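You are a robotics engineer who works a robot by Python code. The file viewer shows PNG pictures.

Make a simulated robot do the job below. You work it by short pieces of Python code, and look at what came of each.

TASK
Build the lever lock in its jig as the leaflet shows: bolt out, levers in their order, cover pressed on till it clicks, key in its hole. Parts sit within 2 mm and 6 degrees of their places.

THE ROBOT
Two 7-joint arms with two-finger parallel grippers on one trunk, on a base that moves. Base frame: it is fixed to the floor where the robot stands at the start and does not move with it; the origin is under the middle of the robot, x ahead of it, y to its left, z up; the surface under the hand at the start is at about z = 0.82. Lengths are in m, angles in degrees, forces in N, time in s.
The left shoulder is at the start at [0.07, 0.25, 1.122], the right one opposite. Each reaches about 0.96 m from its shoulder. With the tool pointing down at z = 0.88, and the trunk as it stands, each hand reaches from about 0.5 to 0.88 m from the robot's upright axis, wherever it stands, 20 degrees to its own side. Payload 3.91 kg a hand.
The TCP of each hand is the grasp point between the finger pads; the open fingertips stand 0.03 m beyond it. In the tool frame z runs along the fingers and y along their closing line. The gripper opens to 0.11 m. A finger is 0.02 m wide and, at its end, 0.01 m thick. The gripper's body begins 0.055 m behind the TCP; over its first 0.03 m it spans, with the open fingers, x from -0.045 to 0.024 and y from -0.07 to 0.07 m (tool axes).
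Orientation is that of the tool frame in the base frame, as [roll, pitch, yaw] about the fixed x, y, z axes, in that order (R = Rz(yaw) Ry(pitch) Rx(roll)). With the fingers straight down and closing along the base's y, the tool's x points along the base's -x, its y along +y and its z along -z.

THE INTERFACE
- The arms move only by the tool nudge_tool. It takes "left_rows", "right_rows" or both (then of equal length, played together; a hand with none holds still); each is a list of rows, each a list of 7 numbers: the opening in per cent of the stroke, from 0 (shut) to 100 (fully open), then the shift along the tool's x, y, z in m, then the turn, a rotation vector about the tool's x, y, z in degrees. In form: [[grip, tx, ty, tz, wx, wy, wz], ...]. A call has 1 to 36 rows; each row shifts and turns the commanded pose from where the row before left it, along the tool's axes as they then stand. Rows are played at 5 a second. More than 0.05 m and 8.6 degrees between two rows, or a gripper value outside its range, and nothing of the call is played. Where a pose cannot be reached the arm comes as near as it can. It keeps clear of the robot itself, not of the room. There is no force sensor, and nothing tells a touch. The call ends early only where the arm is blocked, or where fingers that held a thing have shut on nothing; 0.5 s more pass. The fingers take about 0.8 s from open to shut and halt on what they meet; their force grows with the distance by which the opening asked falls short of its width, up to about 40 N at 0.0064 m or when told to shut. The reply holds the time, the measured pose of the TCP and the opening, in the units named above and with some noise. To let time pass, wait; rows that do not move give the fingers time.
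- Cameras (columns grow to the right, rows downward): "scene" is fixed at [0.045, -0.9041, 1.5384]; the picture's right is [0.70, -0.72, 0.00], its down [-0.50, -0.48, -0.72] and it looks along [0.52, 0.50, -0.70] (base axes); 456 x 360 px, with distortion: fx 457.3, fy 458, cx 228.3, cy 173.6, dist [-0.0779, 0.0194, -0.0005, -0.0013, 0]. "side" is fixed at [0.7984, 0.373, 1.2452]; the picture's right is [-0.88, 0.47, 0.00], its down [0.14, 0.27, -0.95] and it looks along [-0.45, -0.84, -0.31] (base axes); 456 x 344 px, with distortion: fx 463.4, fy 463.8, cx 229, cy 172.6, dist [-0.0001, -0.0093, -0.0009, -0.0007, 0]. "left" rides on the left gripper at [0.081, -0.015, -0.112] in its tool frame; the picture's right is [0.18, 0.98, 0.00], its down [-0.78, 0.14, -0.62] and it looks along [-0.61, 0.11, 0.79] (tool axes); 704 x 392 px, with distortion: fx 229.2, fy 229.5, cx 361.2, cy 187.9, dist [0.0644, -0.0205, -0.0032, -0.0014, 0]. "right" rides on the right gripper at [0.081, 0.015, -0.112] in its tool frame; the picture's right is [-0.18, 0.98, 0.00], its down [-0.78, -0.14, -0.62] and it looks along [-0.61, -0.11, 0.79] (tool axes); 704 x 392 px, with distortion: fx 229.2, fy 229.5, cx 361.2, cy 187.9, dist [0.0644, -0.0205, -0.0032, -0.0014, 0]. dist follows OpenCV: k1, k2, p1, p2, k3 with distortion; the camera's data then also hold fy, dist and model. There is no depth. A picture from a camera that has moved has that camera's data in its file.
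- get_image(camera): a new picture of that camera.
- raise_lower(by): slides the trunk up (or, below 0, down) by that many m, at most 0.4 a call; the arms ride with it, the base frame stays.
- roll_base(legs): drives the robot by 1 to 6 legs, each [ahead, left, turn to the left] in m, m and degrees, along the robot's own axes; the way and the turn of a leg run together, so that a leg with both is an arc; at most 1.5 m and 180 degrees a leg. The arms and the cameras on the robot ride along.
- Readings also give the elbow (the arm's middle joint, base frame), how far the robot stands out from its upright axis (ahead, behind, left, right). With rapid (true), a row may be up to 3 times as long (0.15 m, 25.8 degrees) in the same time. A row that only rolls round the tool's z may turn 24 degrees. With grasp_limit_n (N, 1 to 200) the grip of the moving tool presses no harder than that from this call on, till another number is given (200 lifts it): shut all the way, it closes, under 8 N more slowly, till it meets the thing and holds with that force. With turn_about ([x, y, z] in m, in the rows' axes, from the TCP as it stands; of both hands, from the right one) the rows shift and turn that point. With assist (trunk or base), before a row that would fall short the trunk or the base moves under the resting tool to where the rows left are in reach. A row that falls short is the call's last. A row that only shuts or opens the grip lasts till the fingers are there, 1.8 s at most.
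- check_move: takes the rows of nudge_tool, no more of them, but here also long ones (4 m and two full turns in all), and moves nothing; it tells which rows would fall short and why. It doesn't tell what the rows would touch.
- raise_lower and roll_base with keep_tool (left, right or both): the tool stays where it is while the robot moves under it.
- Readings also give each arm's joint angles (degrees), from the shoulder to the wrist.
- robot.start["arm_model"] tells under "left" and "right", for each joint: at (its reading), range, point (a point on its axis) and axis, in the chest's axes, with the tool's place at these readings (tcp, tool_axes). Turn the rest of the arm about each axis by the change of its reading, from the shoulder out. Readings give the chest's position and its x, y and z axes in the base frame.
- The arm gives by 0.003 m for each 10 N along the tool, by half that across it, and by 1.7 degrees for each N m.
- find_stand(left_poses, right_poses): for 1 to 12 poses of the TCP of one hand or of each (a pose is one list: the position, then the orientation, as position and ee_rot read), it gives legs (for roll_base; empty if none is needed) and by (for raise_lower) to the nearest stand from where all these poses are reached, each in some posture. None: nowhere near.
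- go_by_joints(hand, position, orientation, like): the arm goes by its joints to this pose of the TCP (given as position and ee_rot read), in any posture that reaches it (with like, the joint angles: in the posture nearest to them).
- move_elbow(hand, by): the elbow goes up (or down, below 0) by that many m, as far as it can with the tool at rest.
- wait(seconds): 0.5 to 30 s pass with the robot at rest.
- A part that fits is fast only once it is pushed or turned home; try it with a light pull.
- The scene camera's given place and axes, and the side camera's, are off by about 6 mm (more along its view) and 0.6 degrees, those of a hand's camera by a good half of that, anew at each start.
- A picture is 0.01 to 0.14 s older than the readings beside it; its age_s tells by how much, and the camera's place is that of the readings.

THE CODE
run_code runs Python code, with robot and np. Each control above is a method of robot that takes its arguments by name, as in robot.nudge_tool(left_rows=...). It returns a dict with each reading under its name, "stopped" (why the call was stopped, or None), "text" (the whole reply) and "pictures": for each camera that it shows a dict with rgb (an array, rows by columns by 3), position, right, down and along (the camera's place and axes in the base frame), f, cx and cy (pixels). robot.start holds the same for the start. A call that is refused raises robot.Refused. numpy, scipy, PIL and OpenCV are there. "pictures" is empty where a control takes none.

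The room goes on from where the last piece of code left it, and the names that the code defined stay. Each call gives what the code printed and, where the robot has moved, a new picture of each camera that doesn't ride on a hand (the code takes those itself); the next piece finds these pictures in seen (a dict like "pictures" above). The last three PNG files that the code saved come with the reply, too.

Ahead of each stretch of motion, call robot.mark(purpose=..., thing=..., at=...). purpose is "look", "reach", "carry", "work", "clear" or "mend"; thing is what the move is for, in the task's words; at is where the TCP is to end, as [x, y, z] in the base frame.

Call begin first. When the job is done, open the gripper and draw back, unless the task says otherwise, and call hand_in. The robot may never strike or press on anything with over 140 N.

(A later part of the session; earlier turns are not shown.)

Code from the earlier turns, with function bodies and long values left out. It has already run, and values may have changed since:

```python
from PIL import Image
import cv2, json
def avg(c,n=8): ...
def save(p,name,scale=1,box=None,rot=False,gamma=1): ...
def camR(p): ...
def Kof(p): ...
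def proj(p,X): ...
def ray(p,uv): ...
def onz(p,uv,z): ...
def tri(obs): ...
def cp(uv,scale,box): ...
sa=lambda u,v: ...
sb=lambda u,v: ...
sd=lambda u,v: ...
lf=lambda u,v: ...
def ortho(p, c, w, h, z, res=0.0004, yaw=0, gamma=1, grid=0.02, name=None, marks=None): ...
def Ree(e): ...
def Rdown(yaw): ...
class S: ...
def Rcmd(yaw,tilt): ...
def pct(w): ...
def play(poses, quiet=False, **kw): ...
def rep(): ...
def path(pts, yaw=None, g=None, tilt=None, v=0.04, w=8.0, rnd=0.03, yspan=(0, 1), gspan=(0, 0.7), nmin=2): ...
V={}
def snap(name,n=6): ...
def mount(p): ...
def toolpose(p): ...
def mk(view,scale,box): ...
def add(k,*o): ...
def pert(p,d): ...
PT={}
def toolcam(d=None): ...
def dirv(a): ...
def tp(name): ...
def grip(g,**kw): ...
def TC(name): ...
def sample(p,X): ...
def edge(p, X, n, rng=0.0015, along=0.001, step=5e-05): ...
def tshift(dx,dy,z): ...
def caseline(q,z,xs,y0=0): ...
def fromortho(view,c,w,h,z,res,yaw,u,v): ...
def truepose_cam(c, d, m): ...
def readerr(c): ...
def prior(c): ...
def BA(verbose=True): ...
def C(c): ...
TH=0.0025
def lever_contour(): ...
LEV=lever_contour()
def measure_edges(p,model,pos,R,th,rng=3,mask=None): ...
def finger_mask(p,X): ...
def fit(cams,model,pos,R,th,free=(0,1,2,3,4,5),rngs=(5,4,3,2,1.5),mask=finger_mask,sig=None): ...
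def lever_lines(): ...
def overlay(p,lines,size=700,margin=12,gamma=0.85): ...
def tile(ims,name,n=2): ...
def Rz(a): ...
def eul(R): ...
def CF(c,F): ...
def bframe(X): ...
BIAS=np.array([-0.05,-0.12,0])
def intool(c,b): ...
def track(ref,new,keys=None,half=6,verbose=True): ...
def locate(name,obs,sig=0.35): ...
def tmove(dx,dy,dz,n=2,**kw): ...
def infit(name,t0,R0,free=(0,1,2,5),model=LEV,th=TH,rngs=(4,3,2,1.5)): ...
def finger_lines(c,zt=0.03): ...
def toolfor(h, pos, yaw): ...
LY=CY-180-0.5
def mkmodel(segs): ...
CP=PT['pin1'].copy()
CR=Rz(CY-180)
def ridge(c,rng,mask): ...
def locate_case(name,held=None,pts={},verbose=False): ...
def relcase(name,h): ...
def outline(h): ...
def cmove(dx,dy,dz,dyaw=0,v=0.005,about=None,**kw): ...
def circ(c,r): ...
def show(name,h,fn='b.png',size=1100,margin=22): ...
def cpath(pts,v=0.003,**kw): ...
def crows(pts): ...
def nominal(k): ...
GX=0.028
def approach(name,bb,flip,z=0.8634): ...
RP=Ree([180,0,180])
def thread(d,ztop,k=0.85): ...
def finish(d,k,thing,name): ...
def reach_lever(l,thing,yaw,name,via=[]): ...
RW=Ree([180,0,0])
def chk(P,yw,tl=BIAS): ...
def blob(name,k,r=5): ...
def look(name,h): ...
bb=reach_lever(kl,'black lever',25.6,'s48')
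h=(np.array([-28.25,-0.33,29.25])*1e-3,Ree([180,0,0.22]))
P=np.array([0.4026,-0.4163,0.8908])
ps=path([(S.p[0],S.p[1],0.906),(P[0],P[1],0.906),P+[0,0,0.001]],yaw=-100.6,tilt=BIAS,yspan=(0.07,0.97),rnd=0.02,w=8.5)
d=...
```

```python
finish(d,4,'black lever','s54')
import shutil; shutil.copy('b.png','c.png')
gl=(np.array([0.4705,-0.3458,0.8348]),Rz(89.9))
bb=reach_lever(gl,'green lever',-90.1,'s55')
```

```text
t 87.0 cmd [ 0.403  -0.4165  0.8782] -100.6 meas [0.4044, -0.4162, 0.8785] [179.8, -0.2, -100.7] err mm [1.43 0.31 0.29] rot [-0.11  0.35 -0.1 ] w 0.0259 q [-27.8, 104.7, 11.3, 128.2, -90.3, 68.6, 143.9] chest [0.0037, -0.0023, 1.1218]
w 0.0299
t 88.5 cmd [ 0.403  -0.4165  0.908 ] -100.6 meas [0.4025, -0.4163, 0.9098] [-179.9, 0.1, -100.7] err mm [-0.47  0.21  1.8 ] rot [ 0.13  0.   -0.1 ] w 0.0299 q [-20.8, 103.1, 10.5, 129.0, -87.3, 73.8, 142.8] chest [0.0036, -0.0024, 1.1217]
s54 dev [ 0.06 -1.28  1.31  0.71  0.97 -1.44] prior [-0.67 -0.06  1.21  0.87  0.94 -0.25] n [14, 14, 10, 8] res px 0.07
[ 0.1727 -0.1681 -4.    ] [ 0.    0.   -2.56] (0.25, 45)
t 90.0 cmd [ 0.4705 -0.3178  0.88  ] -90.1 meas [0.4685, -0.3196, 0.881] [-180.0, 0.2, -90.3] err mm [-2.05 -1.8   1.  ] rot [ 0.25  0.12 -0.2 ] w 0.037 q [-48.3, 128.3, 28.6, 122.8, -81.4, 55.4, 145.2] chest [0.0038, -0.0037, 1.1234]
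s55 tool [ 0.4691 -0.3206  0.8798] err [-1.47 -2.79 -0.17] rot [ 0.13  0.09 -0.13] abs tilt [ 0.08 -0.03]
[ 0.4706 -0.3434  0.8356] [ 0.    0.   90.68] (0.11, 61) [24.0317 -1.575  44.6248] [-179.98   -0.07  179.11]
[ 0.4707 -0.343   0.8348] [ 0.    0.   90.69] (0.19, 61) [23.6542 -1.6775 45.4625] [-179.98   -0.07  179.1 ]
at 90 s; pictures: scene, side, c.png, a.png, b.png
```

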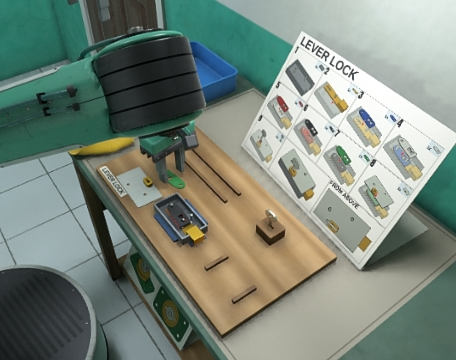

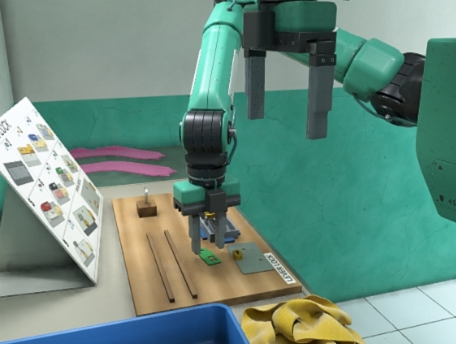

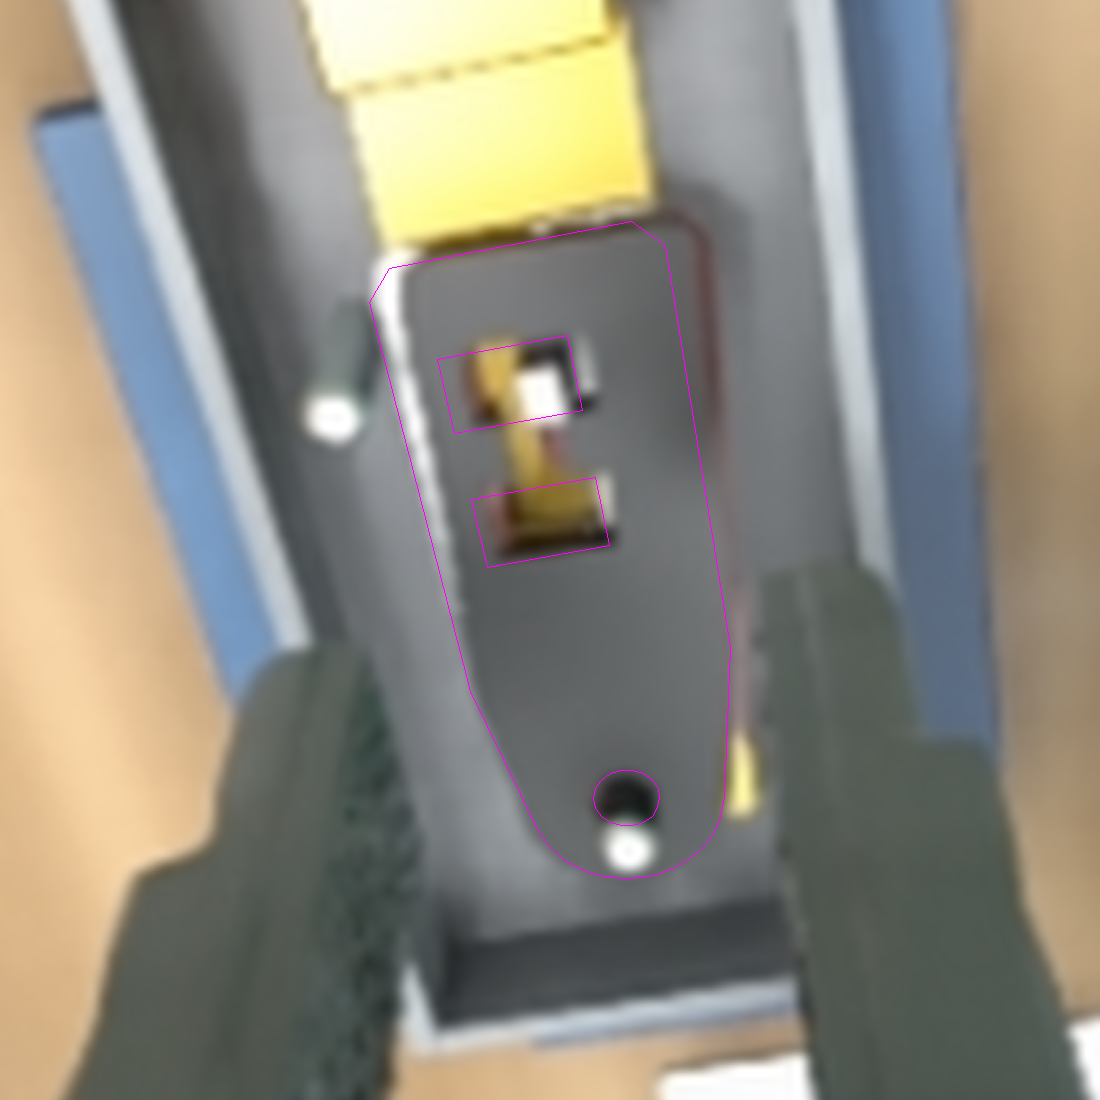

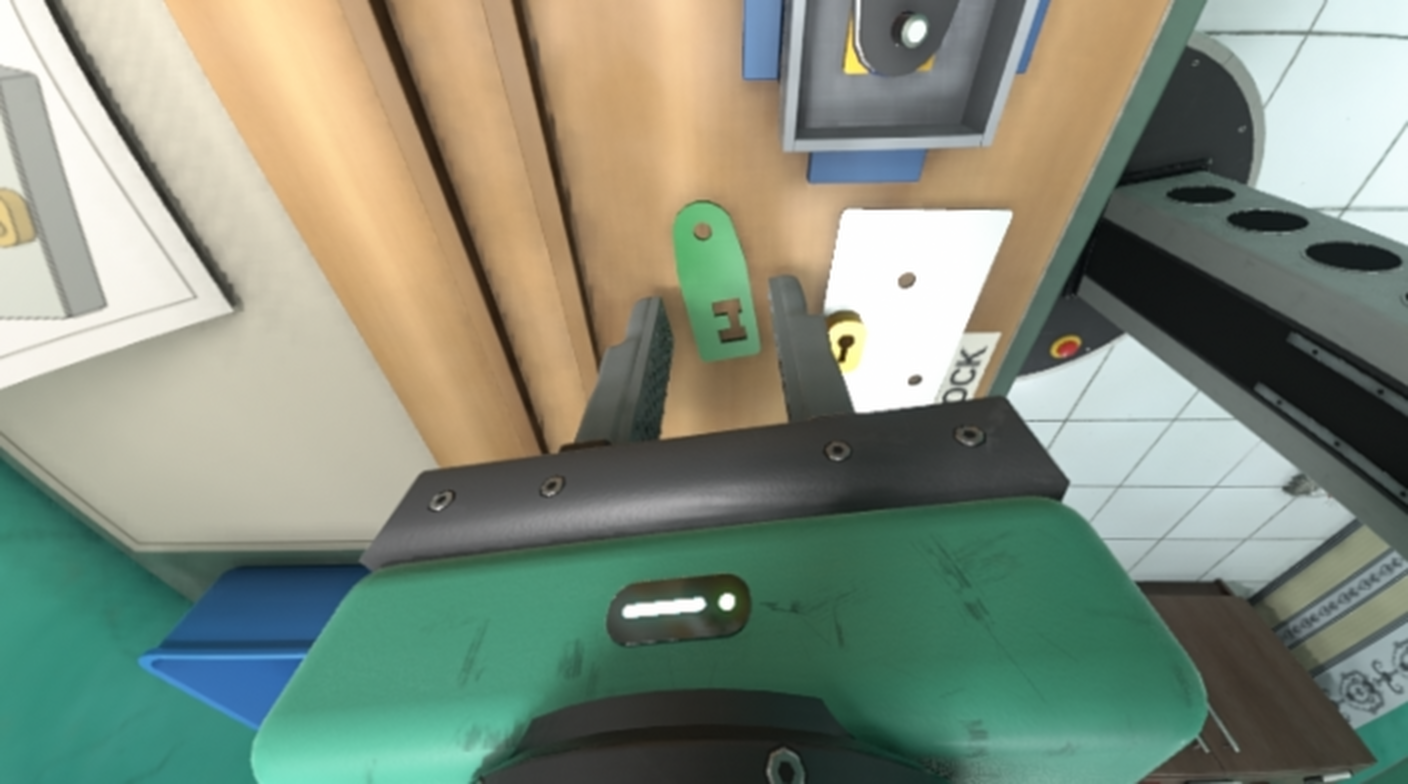

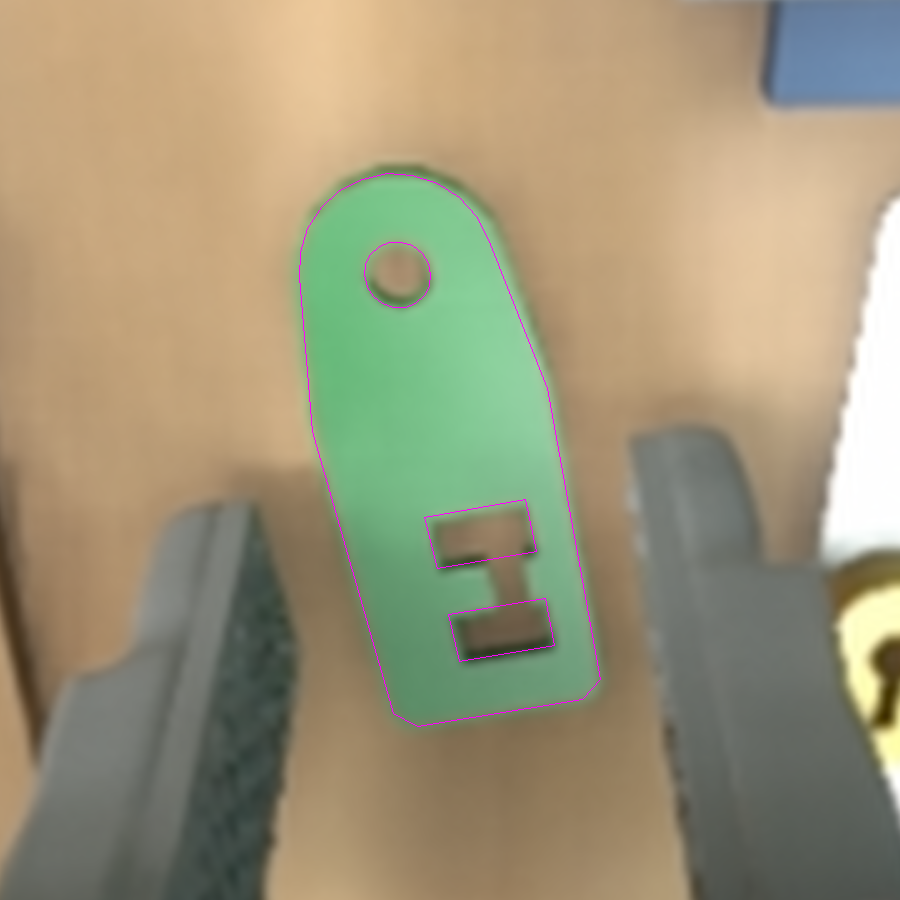

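```python
play(path([(0.4703,-0.3168,0.8705)],yaw=-89.5,v=0.004))
p=snap('s56'); tp('s56'); c=C('s56')
bb=fit([c],LEV,gl[0],gl[1],TH,free=(0,1,5)); t=intool(c,bb); print(bb[0],eul(bb[1]),bb[2],t[0]*1e3,eul(t[1]))
hh=infit('s56',t[0],RP)
ctr=hh[0]+hh[1]@np.array([GX,0,0]); print(ctr)
if abs(ctr[0])<0.004 and abs(ctr[1])<0.003:
    q0=S.p+S.R@np.array([ctr[0]*0.8,ctr[1]*0.8,0]); dz=(hh[0][2]+t[0][2])/2-0.0287
    play([(q0-[0,0,dz*f],S.yaw,S.tilt,S.g) for f in (0.3,0.7,1)])
    p=snap('s57'); h=infit('s57',np.array([28,0,29.3])*1e-3,RP)
    if h[0][2]<0.0298:
        grip(0,grasp_limit_n=10)
        p=snap('s58'); hh=infit('s58',np.array([h[0][0]*1e3,0,29.3])*1e-3,RP); h=infit('s58',np.array([h[0][0]*1e3,0,29.3])*1e-3,RP,free=(0,1,5))
        overlay(TC('s58'),[h[0]+l@h[1].T for l in lever_lines()],900,15).save('b.png')
        P,yw,tl=toolfor(h,PT['pin1']+[0,0,0.006],LY); print(P,yw); chk(P,yw)
```

```text
t 91.0 cmd [ 0.4703 -0.3168  0.8705] -89.5 meas [0.4702, -0.3167, 0.8721] [-179.7, -0.1, -89.9] err mm [-0.1  0.1  1.6] rot [-0.05 -0.18 -0.4 ] w 0.037 q [-49.7, 129.2, 28.4, 122.7, -82.9, 54.1, 146.1] chest [0.004, -0.0032, 1.1235]
s56 tool [ 0.4701 -0.3186  0.871 ] err [-0.17 -1.81  0.52] rot [-0.19 -0.15 -0.22] abs tilt [-0.24 -0.27]
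[ 0.4701 -0.3434  0.8348] [ 0.    0.   90.56] (0.2, 61) [25.823   0.0981 36.5232] [-179.8     0.15  179.74]
s56 in tool [26.4195  0.2647 35.0675] [180.     0.   179.76] (0.1, 61)
[-0.0016  0.0004  0.0351]
t 91.9 cmd [ 0.47   -0.3155  0.8634] -89.5 meas [0.4706, -0.3145, 0.8651] [-179.8, -0.1, -89.9] err mm [0.62 1.04 1.7 ] rot [-0.05 -0.08 -0.4 ] w 0.037 q [-50.7, 129.8, 28.4, 122.5, -83.5, 53.3, 146.7] chest [0.0037, -0.0032, 1.1236]
s57 in tool [28.353  -0.0516 29.0098] [180.     0.   179.69] (0.11, 61)
t 93.1 cmd [ 0.47   -0.3155  0.8634] -89.5 meas [0.4705, -0.3145, 0.865] [180.0, 0.0, -89.6] err mm [0.52 1.04 1.6 ] rot [ 0.05  0.12 -0.1 ] w 0.0259 q [-50.8, 129.7, 28.5, 122.3, -83.0, 53.4, 146.2] chest [0.005, -0.0013, 1.1226]
s58 in tool [28.3926 -0.2671 29.0273] [-180.      0.   -179.94] (0.11, 37)
s58 in tool [28.2514 -0.2953 29.3   ] [-180.      0.   -179.91] (0.11, 37)
[ 0.4041 -0.418   0.8915] 79.19333510000726
every row is in reach
at 93 s; pictures: scene, side, b.png
```

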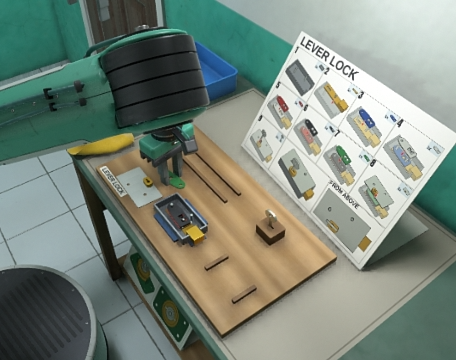

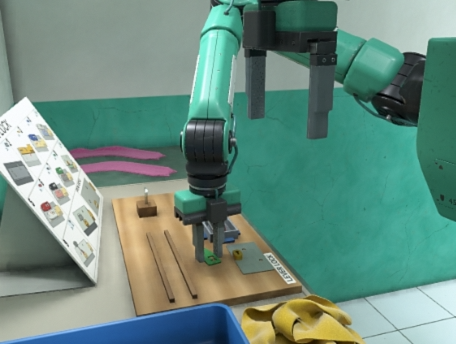

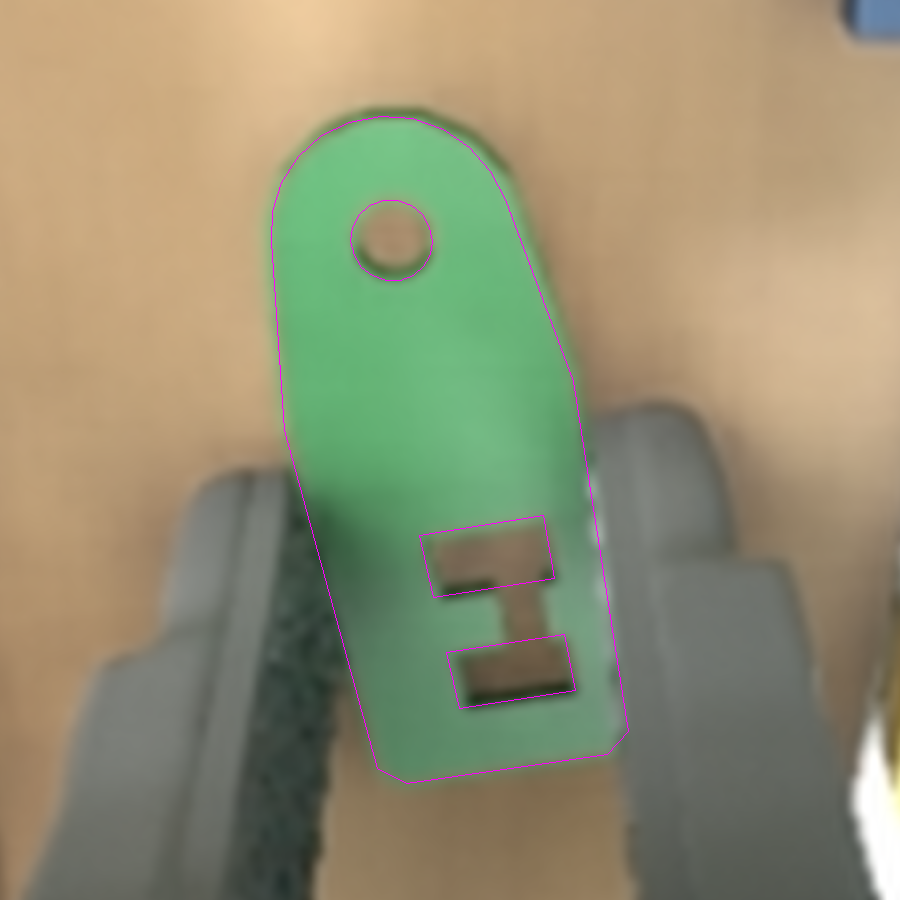

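```python
h=(np.array([28.3,-0.28,29.2])*1e-3,Ree([180,0,180.05]))
P=np.array([0.4036,-0.4182,0.8912])
robot.mark(purpose='carry',thing='green lever',at=[P[0],P[1],0.881])
ps=path([(S.p[0],S.p[1],0.904),(P[0],P[1],0.904),P+[0,0,0.001]],yaw=79.3,tilt=BIAS,yspan=(0.07,0.96),rnd=0.02,w=8.5)
play(ps+[(P,)+ps[-1][1:]])
d,e=look('s59',h); hh=infit('s59',h[0],RP,free=(0,1,5),rngs=(2,1.5)); show('s59',h,margin=14)
```

```text
t 99.5 cmd [ 0.4036 -0.4182  0.8912] 79.3 meas [0.4046, -0.4178, 0.8917] [-180.0, -0.1, 78.9] err mm [1.  0.4 0.5] rot [ 0.15  0.1  -0.4 ] w 0.0259 q [-32.3, 98.3, 22.0, 128.4, -91.2, 77.3, -36.6] chest [0.0047, -0.0024, 1.1211]
s59 dev [ 1.41 -0.14  0.59  3.37  1.51 -6.05] prior [ 0.44  0.21  0.23  2.95  1.82 -4.36] n [11, 12, 14, 4] res px 0.11
s59 part in case frame (mm from pin, z from rim) [ 0.06  1.14 10.66] [ 0.01  0.15 -0.7 ]
s59 in tool [28.209 -0.212 29.2  ] [-180.      0.   -179.93] (0.26, 37)
at 100 s; pictures: scene, side, b.png
```

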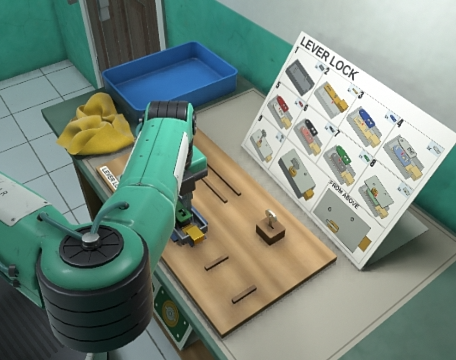

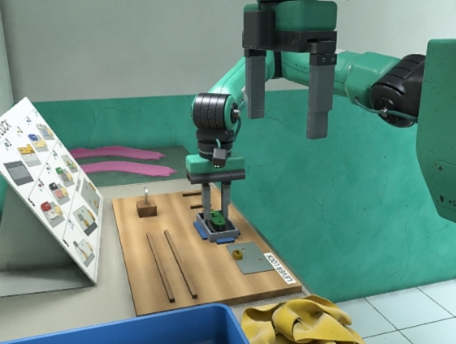

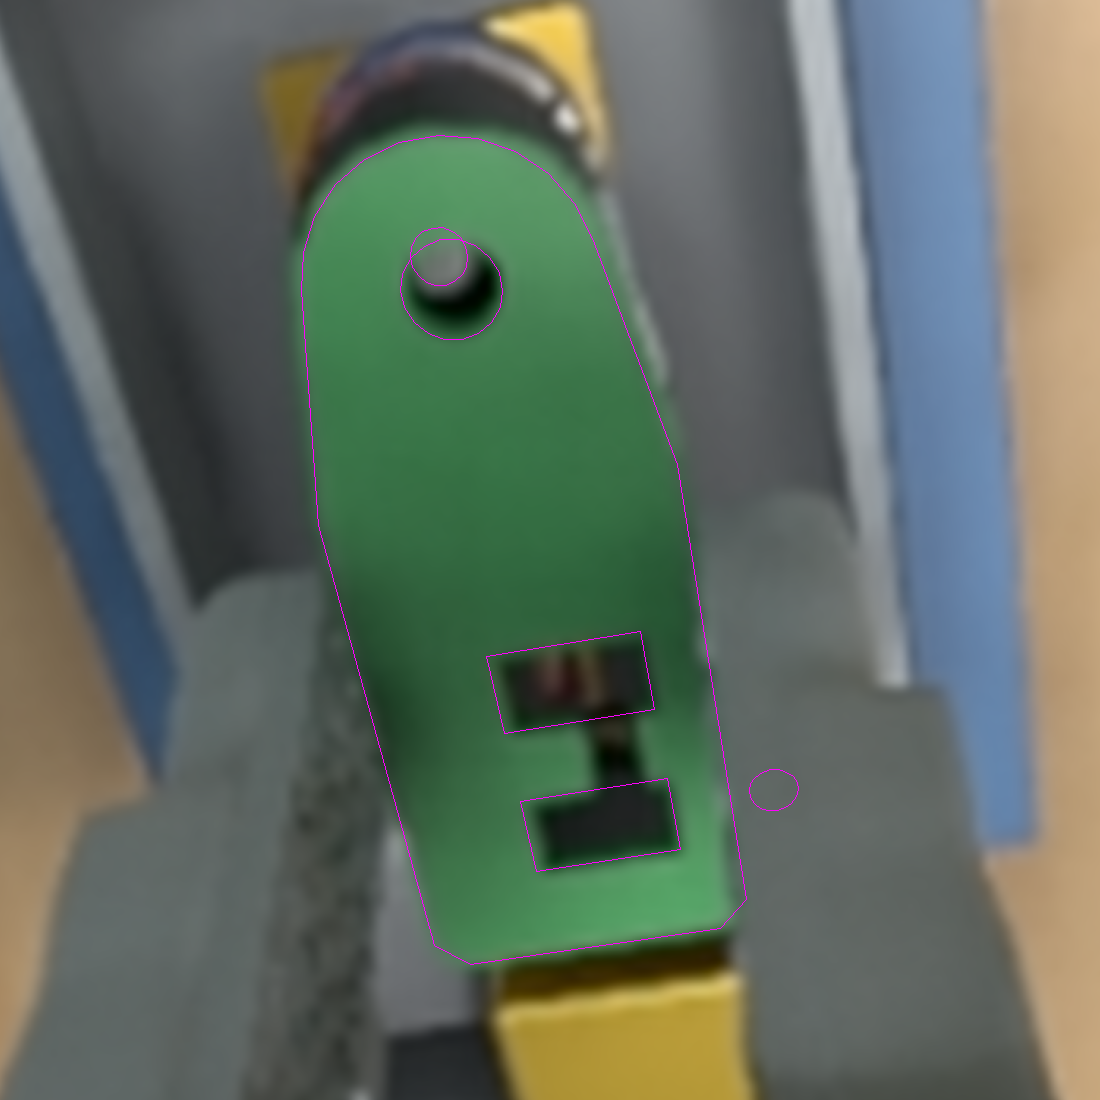

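```python
cmove(-d[0]*0.8,-d[1]*0.8,7.6-d[2],dyaw=0.2,about=h[0])
d,e=look('s60',h); show('s60',h,'a.png',margin=14)
if np.hypot(d[0],d[1])<1.0:
    thread(d,-1.1,k=0.7)
    d,e=look('s61',h); hh=infit('s61',h[0],RP,free=(0,1,5),rngs=(2,1.5)); show('s61',h,margin=20)
```

```text
t 100.2 cmd [ 0.4028 -0.418   0.8881] 79.5 meas [0.4026, -0.4163, 0.8897] [179.7, 0.2, 79.5] err mm [-0.21  1.71  1.56] rot [-0.2  -0.14  0.  ] w 0.0259 q [-32.6, 98.2, 21.7, 128.9, -92.1, 76.8, -36.5] chest [0.0048, -0.0023, 1.1211]
s60 dev [ 0.88  0.64  0.32 -1.29 -1.07 -1.65] prior [-0.29  1.08  1.02 -1.56 -0.75 -0.19] n [10, 15, 14, 4] res px 0.09
s60 part in case frame (mm from pin, z from rim) [-0.54 -0.46  7.21] [ 0.2  -0.09 -0.24]
t 101.7 cmd [ 0.4031 -0.4184  0.8798] 79.5 meas [0.4037, -0.4186, 0.8807] [179.7, 0.2, 79.5] err mm [ 0.64 -0.16  0.88] rot [-0.2  -0.14  0.  ] w 0.0259 q [-33.8, 98.9, 21.1, 128.5, -92.8, 75.1, -36.4] chest [0.0045, -0.0022, 1.1211]
s61 dev [ 1.24  0.36  0.15 -0.93 -0.88 -2.27] prior [ 0.01  0.09  0.36 -0.9  -0.67 -0.95] n [10, 13, 14, 0] res px 0.07
s61 part in case frame (mm from pin, z from rim) [ 0.04  0.27 -1.27] [ 0.19 -0.07 -0.28]
s61 in tool [28.4102  0.2187 29.2   ] [ 180.      0.   -179.26] (0.43, 34)
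at 102 s; pictures: scene, side, a.png, b.png
```

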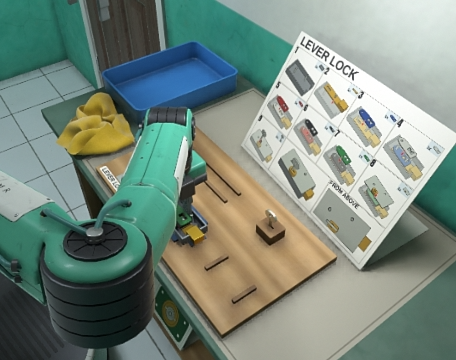

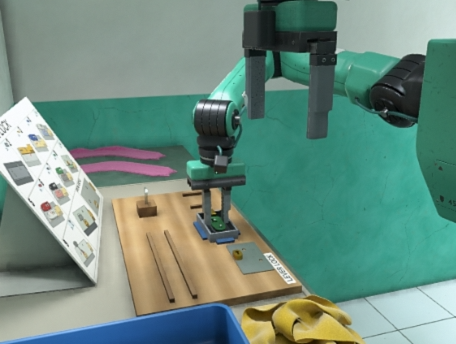

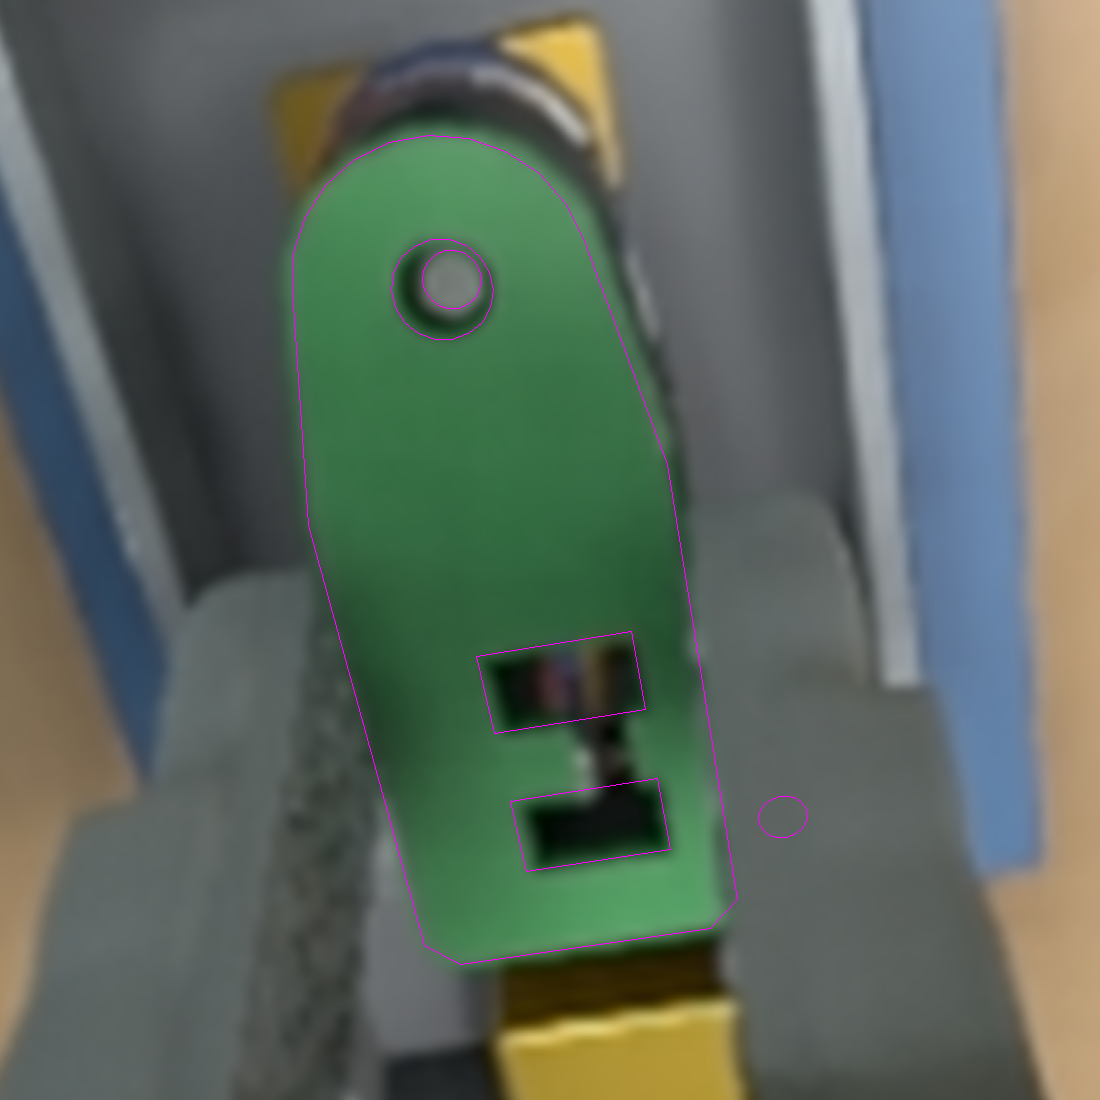

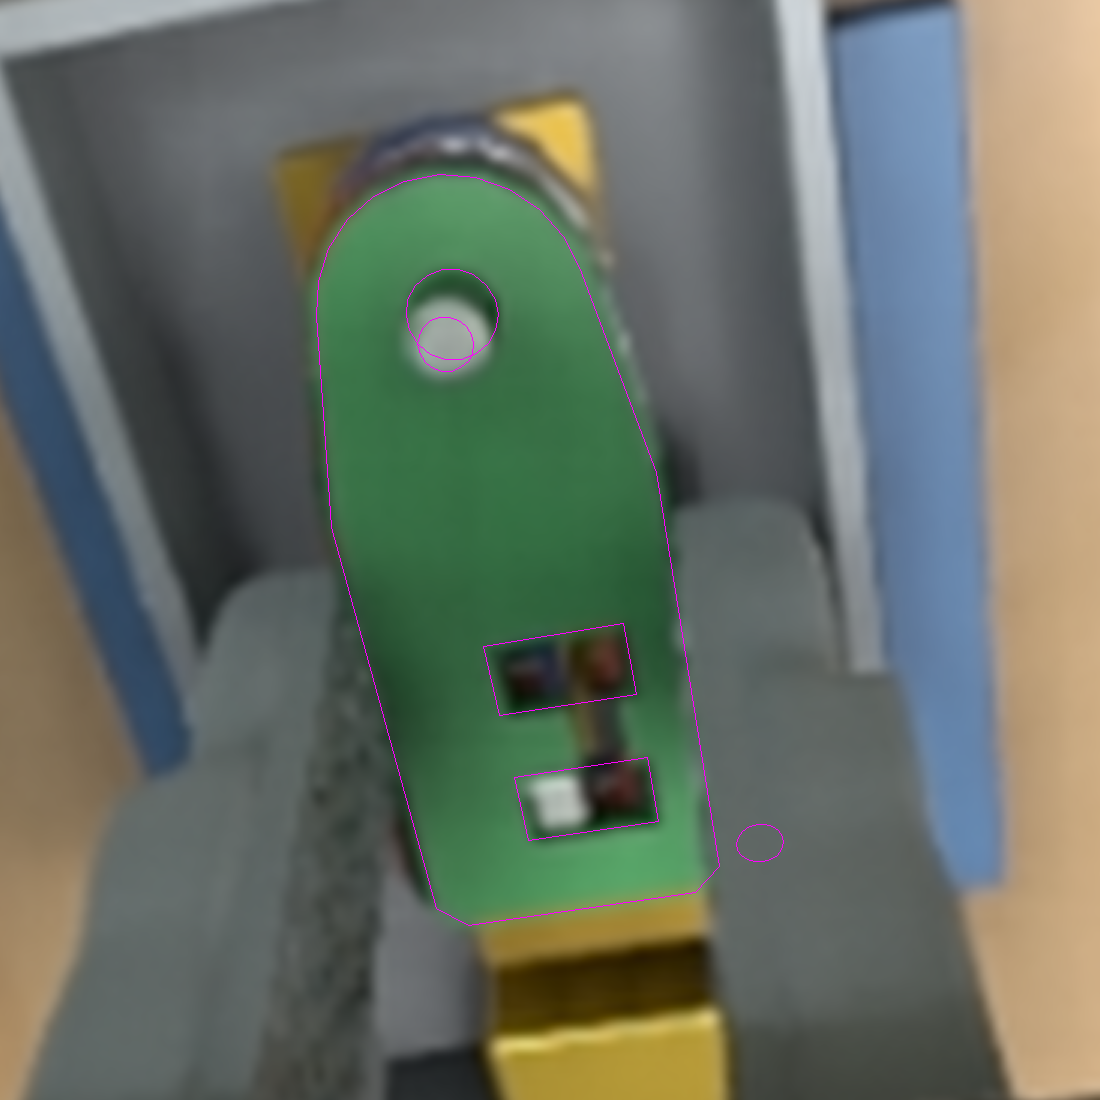

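```python
q=S.p+CR@np.array([-10,-0.2,-6.3])*1e-3
robot.mark(purpose='mend',thing='levers',at=[float(x) for x in q])
g_=pct(0.031); b0=S.p.copy()
play([(b0+CR@np.array(x)*1e-3,S.yaw,S.tilt,g_) for x in [(0,0,0),(-2,-0.2,0),(-6,-0.2,0),(-9,-0.2,0),(-10,-0.2,-0.3),(-10,-0.2,-2),(-10,-0.2,-4.3),(-10,-0.2,-6.3)]])
p=snap('s62'); locate_case('s62'); d,e=relcase('s62',h)
overlay(C('s62'),nominal(5),1100,25).save('b.png')
```

```text
t 103.9 cmd [ 0.4047 -0.4086  0.8735] 79.5 meas [0.4046, -0.4075, 0.8734] [179.8, 0.1, 79.5] err mm [-0.07  1.07 -0.12] rot [-0.08 -0.06  0.  ] w 0.0305 q [-36.3, 101.8, 21.2, 128.8, -92.7, 71.8, -34.4] chest [0.0047, -0.0023, 1.1211]
s62 dev [ 1.13  0.06  0.01 -0.29  0.35 -1.86] prior [-0.33  0.52 -0.19 -0.26  0.57 -1.23] n [7, 6, 14, 0] res px 0.08
s62 part in case frame (mm from pin, z from rim) [-9.66 -0.03 -7.69] [ 0.11 -0.05 -0.26]
at 104 s; pictures: scene, side, b.png
```

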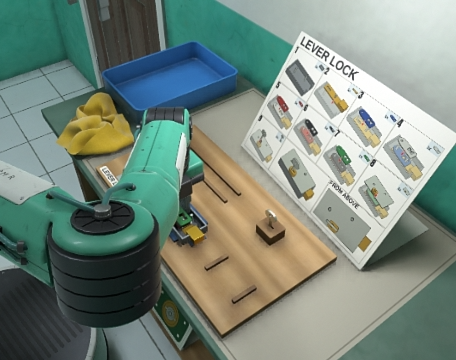

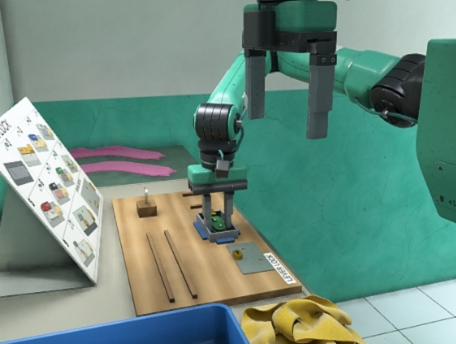

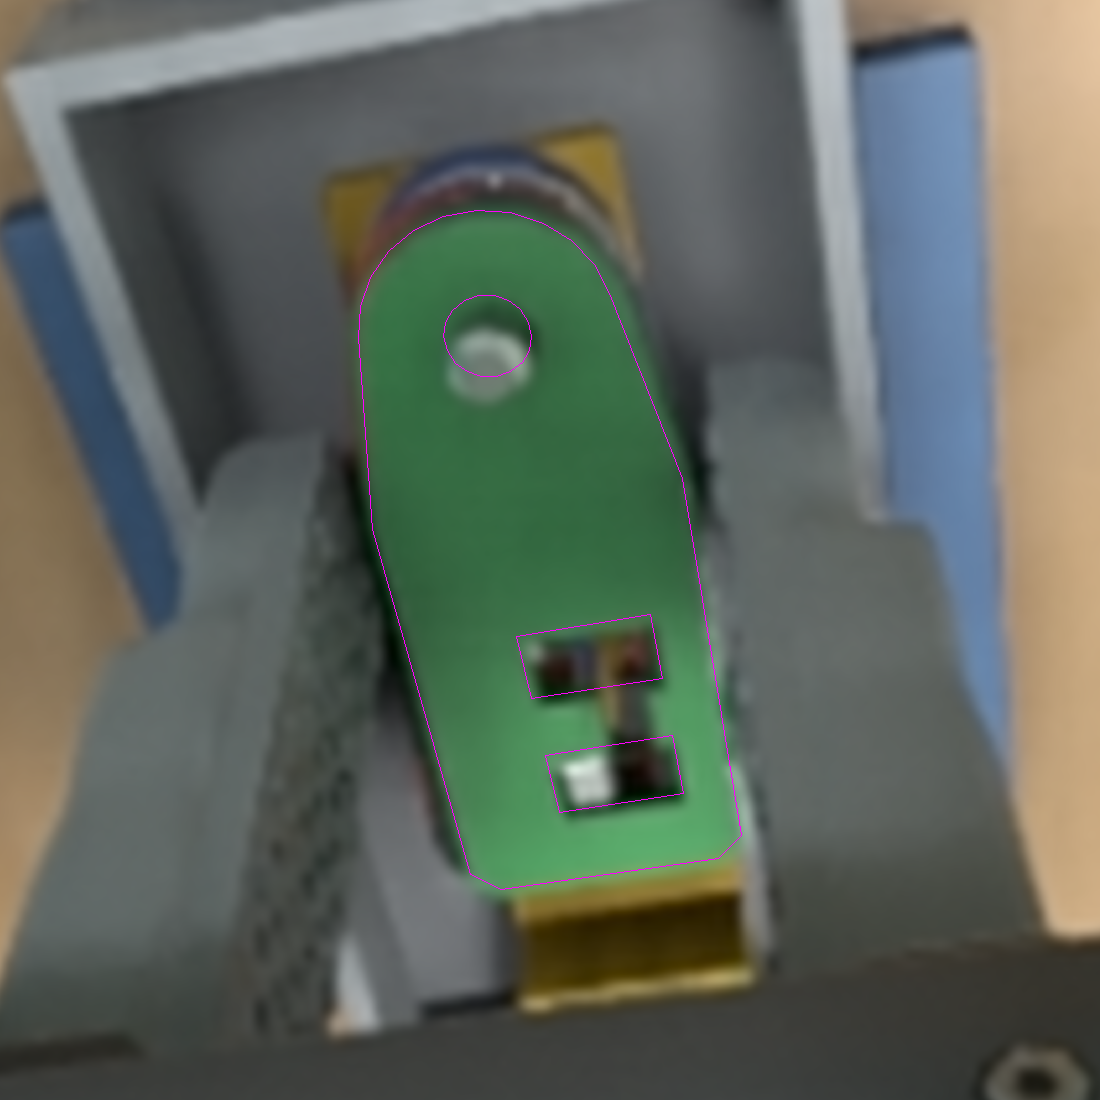

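```python
grip(0,grasp_limit_n=10)
p=snap('s63'); locate_case('s63'); overlay(C('s63'),nominal(5),900,25).save('a.png')
robot.mark(purpose='clear',thing='levers',at=[S.p[0],S.p[1],0.9])
g_=pct(0.0305); b0=S.p.copy()
play([(b0+[0,0,z*1e-3],S.yaw,S.tilt,g_) for z in [0,0,0,1,3,5.5,8.5,12,17,23,27]])
p=snap('s64'); locate_case('s64'); c=C('s64')
bb=fit([c],LEV,CP+[0,0,-0.0013],CR,TH,free=(0,1,5),rngs=(2,1.5,1)); print(CR.T@(bb[0]-CP)*1e3,eul(CR.T@bb[1]),bb[2])
overlay(c,nominal(5)+[nominal(3)[0]],1100,20,gamma=0.7).save('b.png')
```

```text
t 104.7 cmd [ 0.4047 -0.4086  0.8735] 79.5 meas [0.4049, -0.4072, 0.8731] [180.0, 0.0, 79.3] err mm [ 0.23  1.37 -0.42] rot [ 0.05  0.12 -0.2 ] w 0.0259 q [-36.4, 102.0, 21.3, 128.6, -92.4, 71.7, -34.5] chest [0.0047, -0.0024, 1.1211]
s63 dev [ 1.36  0.32 -0.28  1.48  1.71 -1.86] prior [ 0.35  0.61 -0.21  1.52  1.91 -0.92] n [8, 10, 14, 0] res px 0.08
t 107.5 cmd [ 0.4047 -0.4086  0.9005] 79.5 meas [0.4045, -0.4085, 0.9018] [180.0, -0.1, 79.3] err mm [-0.17  0.07  1.28] rot [ 0.15  0.1  -0.2 ] w 0.031 q [-31.8, 100.5, 22.0, 129.2, -89.5, 76.4, -35.5] chest [0.0046, -0.0024, 1.1211]
s64 dev [ 0.82 -0.11  0.07  2.59  1.2  -2.74] prior [-0.24 -0.08  0.46  2.22  1.49 -1.35] n [11, 10, 14, 4] res px 0.08
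[ 0.7425 -0.043  -1.3   ] [ 0.    0.   -0.13] (0.2, 48)
at 108 s; pictures: scene, side, a.png, b.png
```

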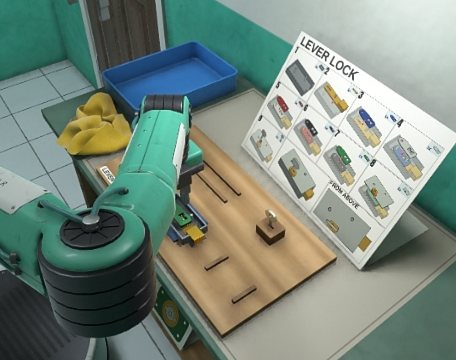

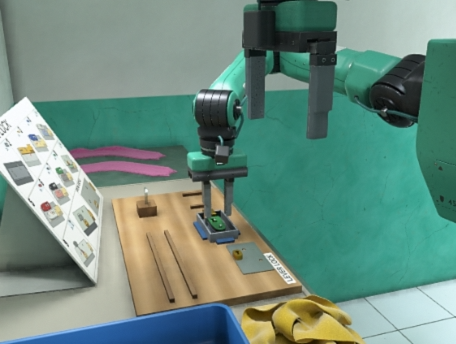

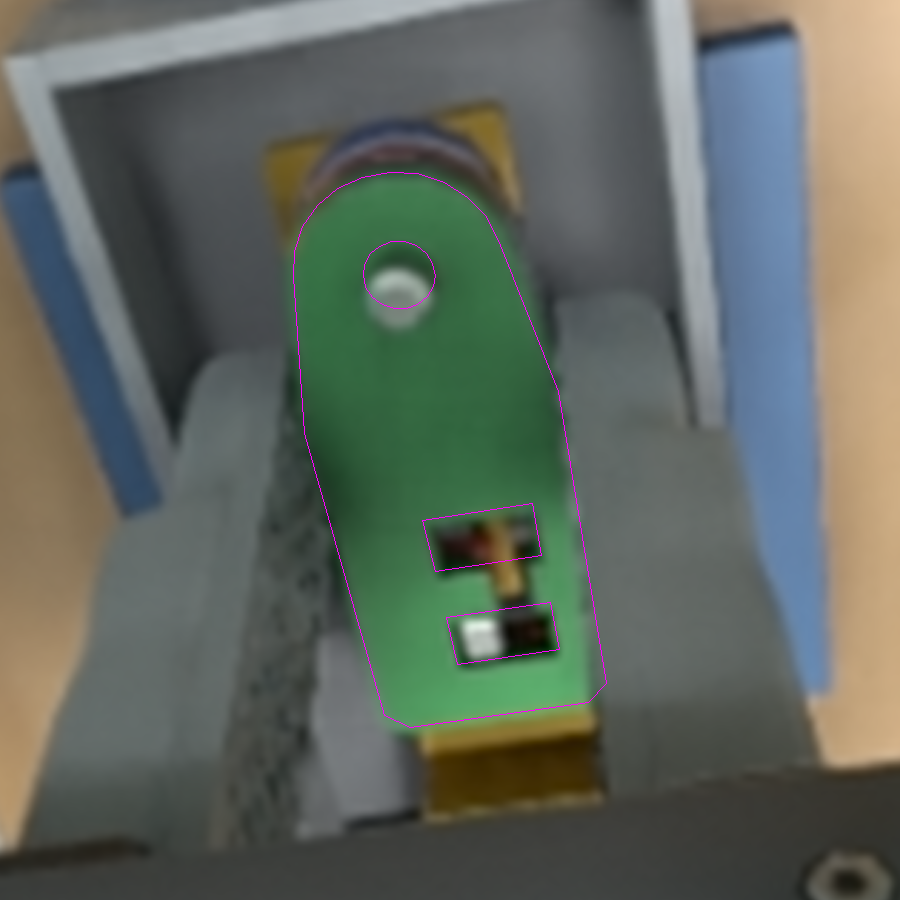

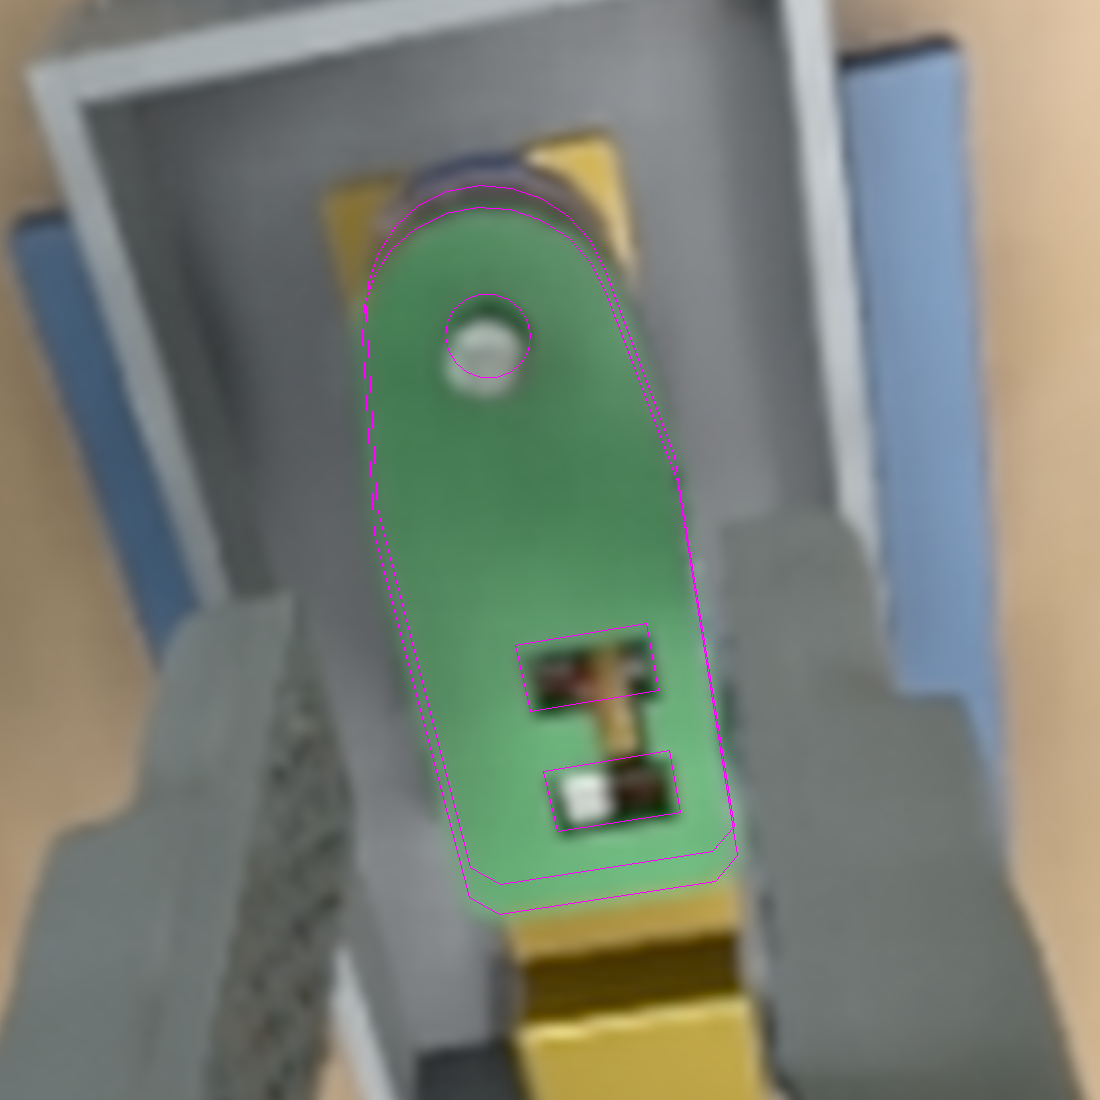

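```python
h1,h2=PT['cov_h2'],PT['cov_h1']; a=np.degrees(np.arctan2(*(h2-h1)[1::-1]))-np.degrees(np.arctan2(16.9,47.9)); print(a,np.linalg.norm(h2-h1),h1,h2)
cc=h1+dirv(a)*0.03
ims=[ortho(C(n),cc,0.13,0.08,0.835,res=0.00019,yaw=a+90,grid=0.01,gamma=g) for n,g in [('s11',.8),('s12',.8),('s26',1.5),('scene',1)]]
tile(ims,'a.png')
save(V['s11'],'b.png',16,(235,60,305,130),gamma=0.8)
tile([Image.fromarray(np.clip(cv2.resize(V[n]['rgb'][y:y+44,x:x+44],None,fx=16,fy=16,interpolation=cv2.INTER_LANCZOS4),0,255).astype(np.uint8)) for n,x,y in [('s12',202,183),('s26',204,158)]],'c.png')
```

```text
77.90372233724706 0.05080286683445877 [ 0.399  -0.3123  0.8354] [ 0.3925 -0.2619  0.8351]
at 108 s; pictures: a.png, b.png, c.png
```

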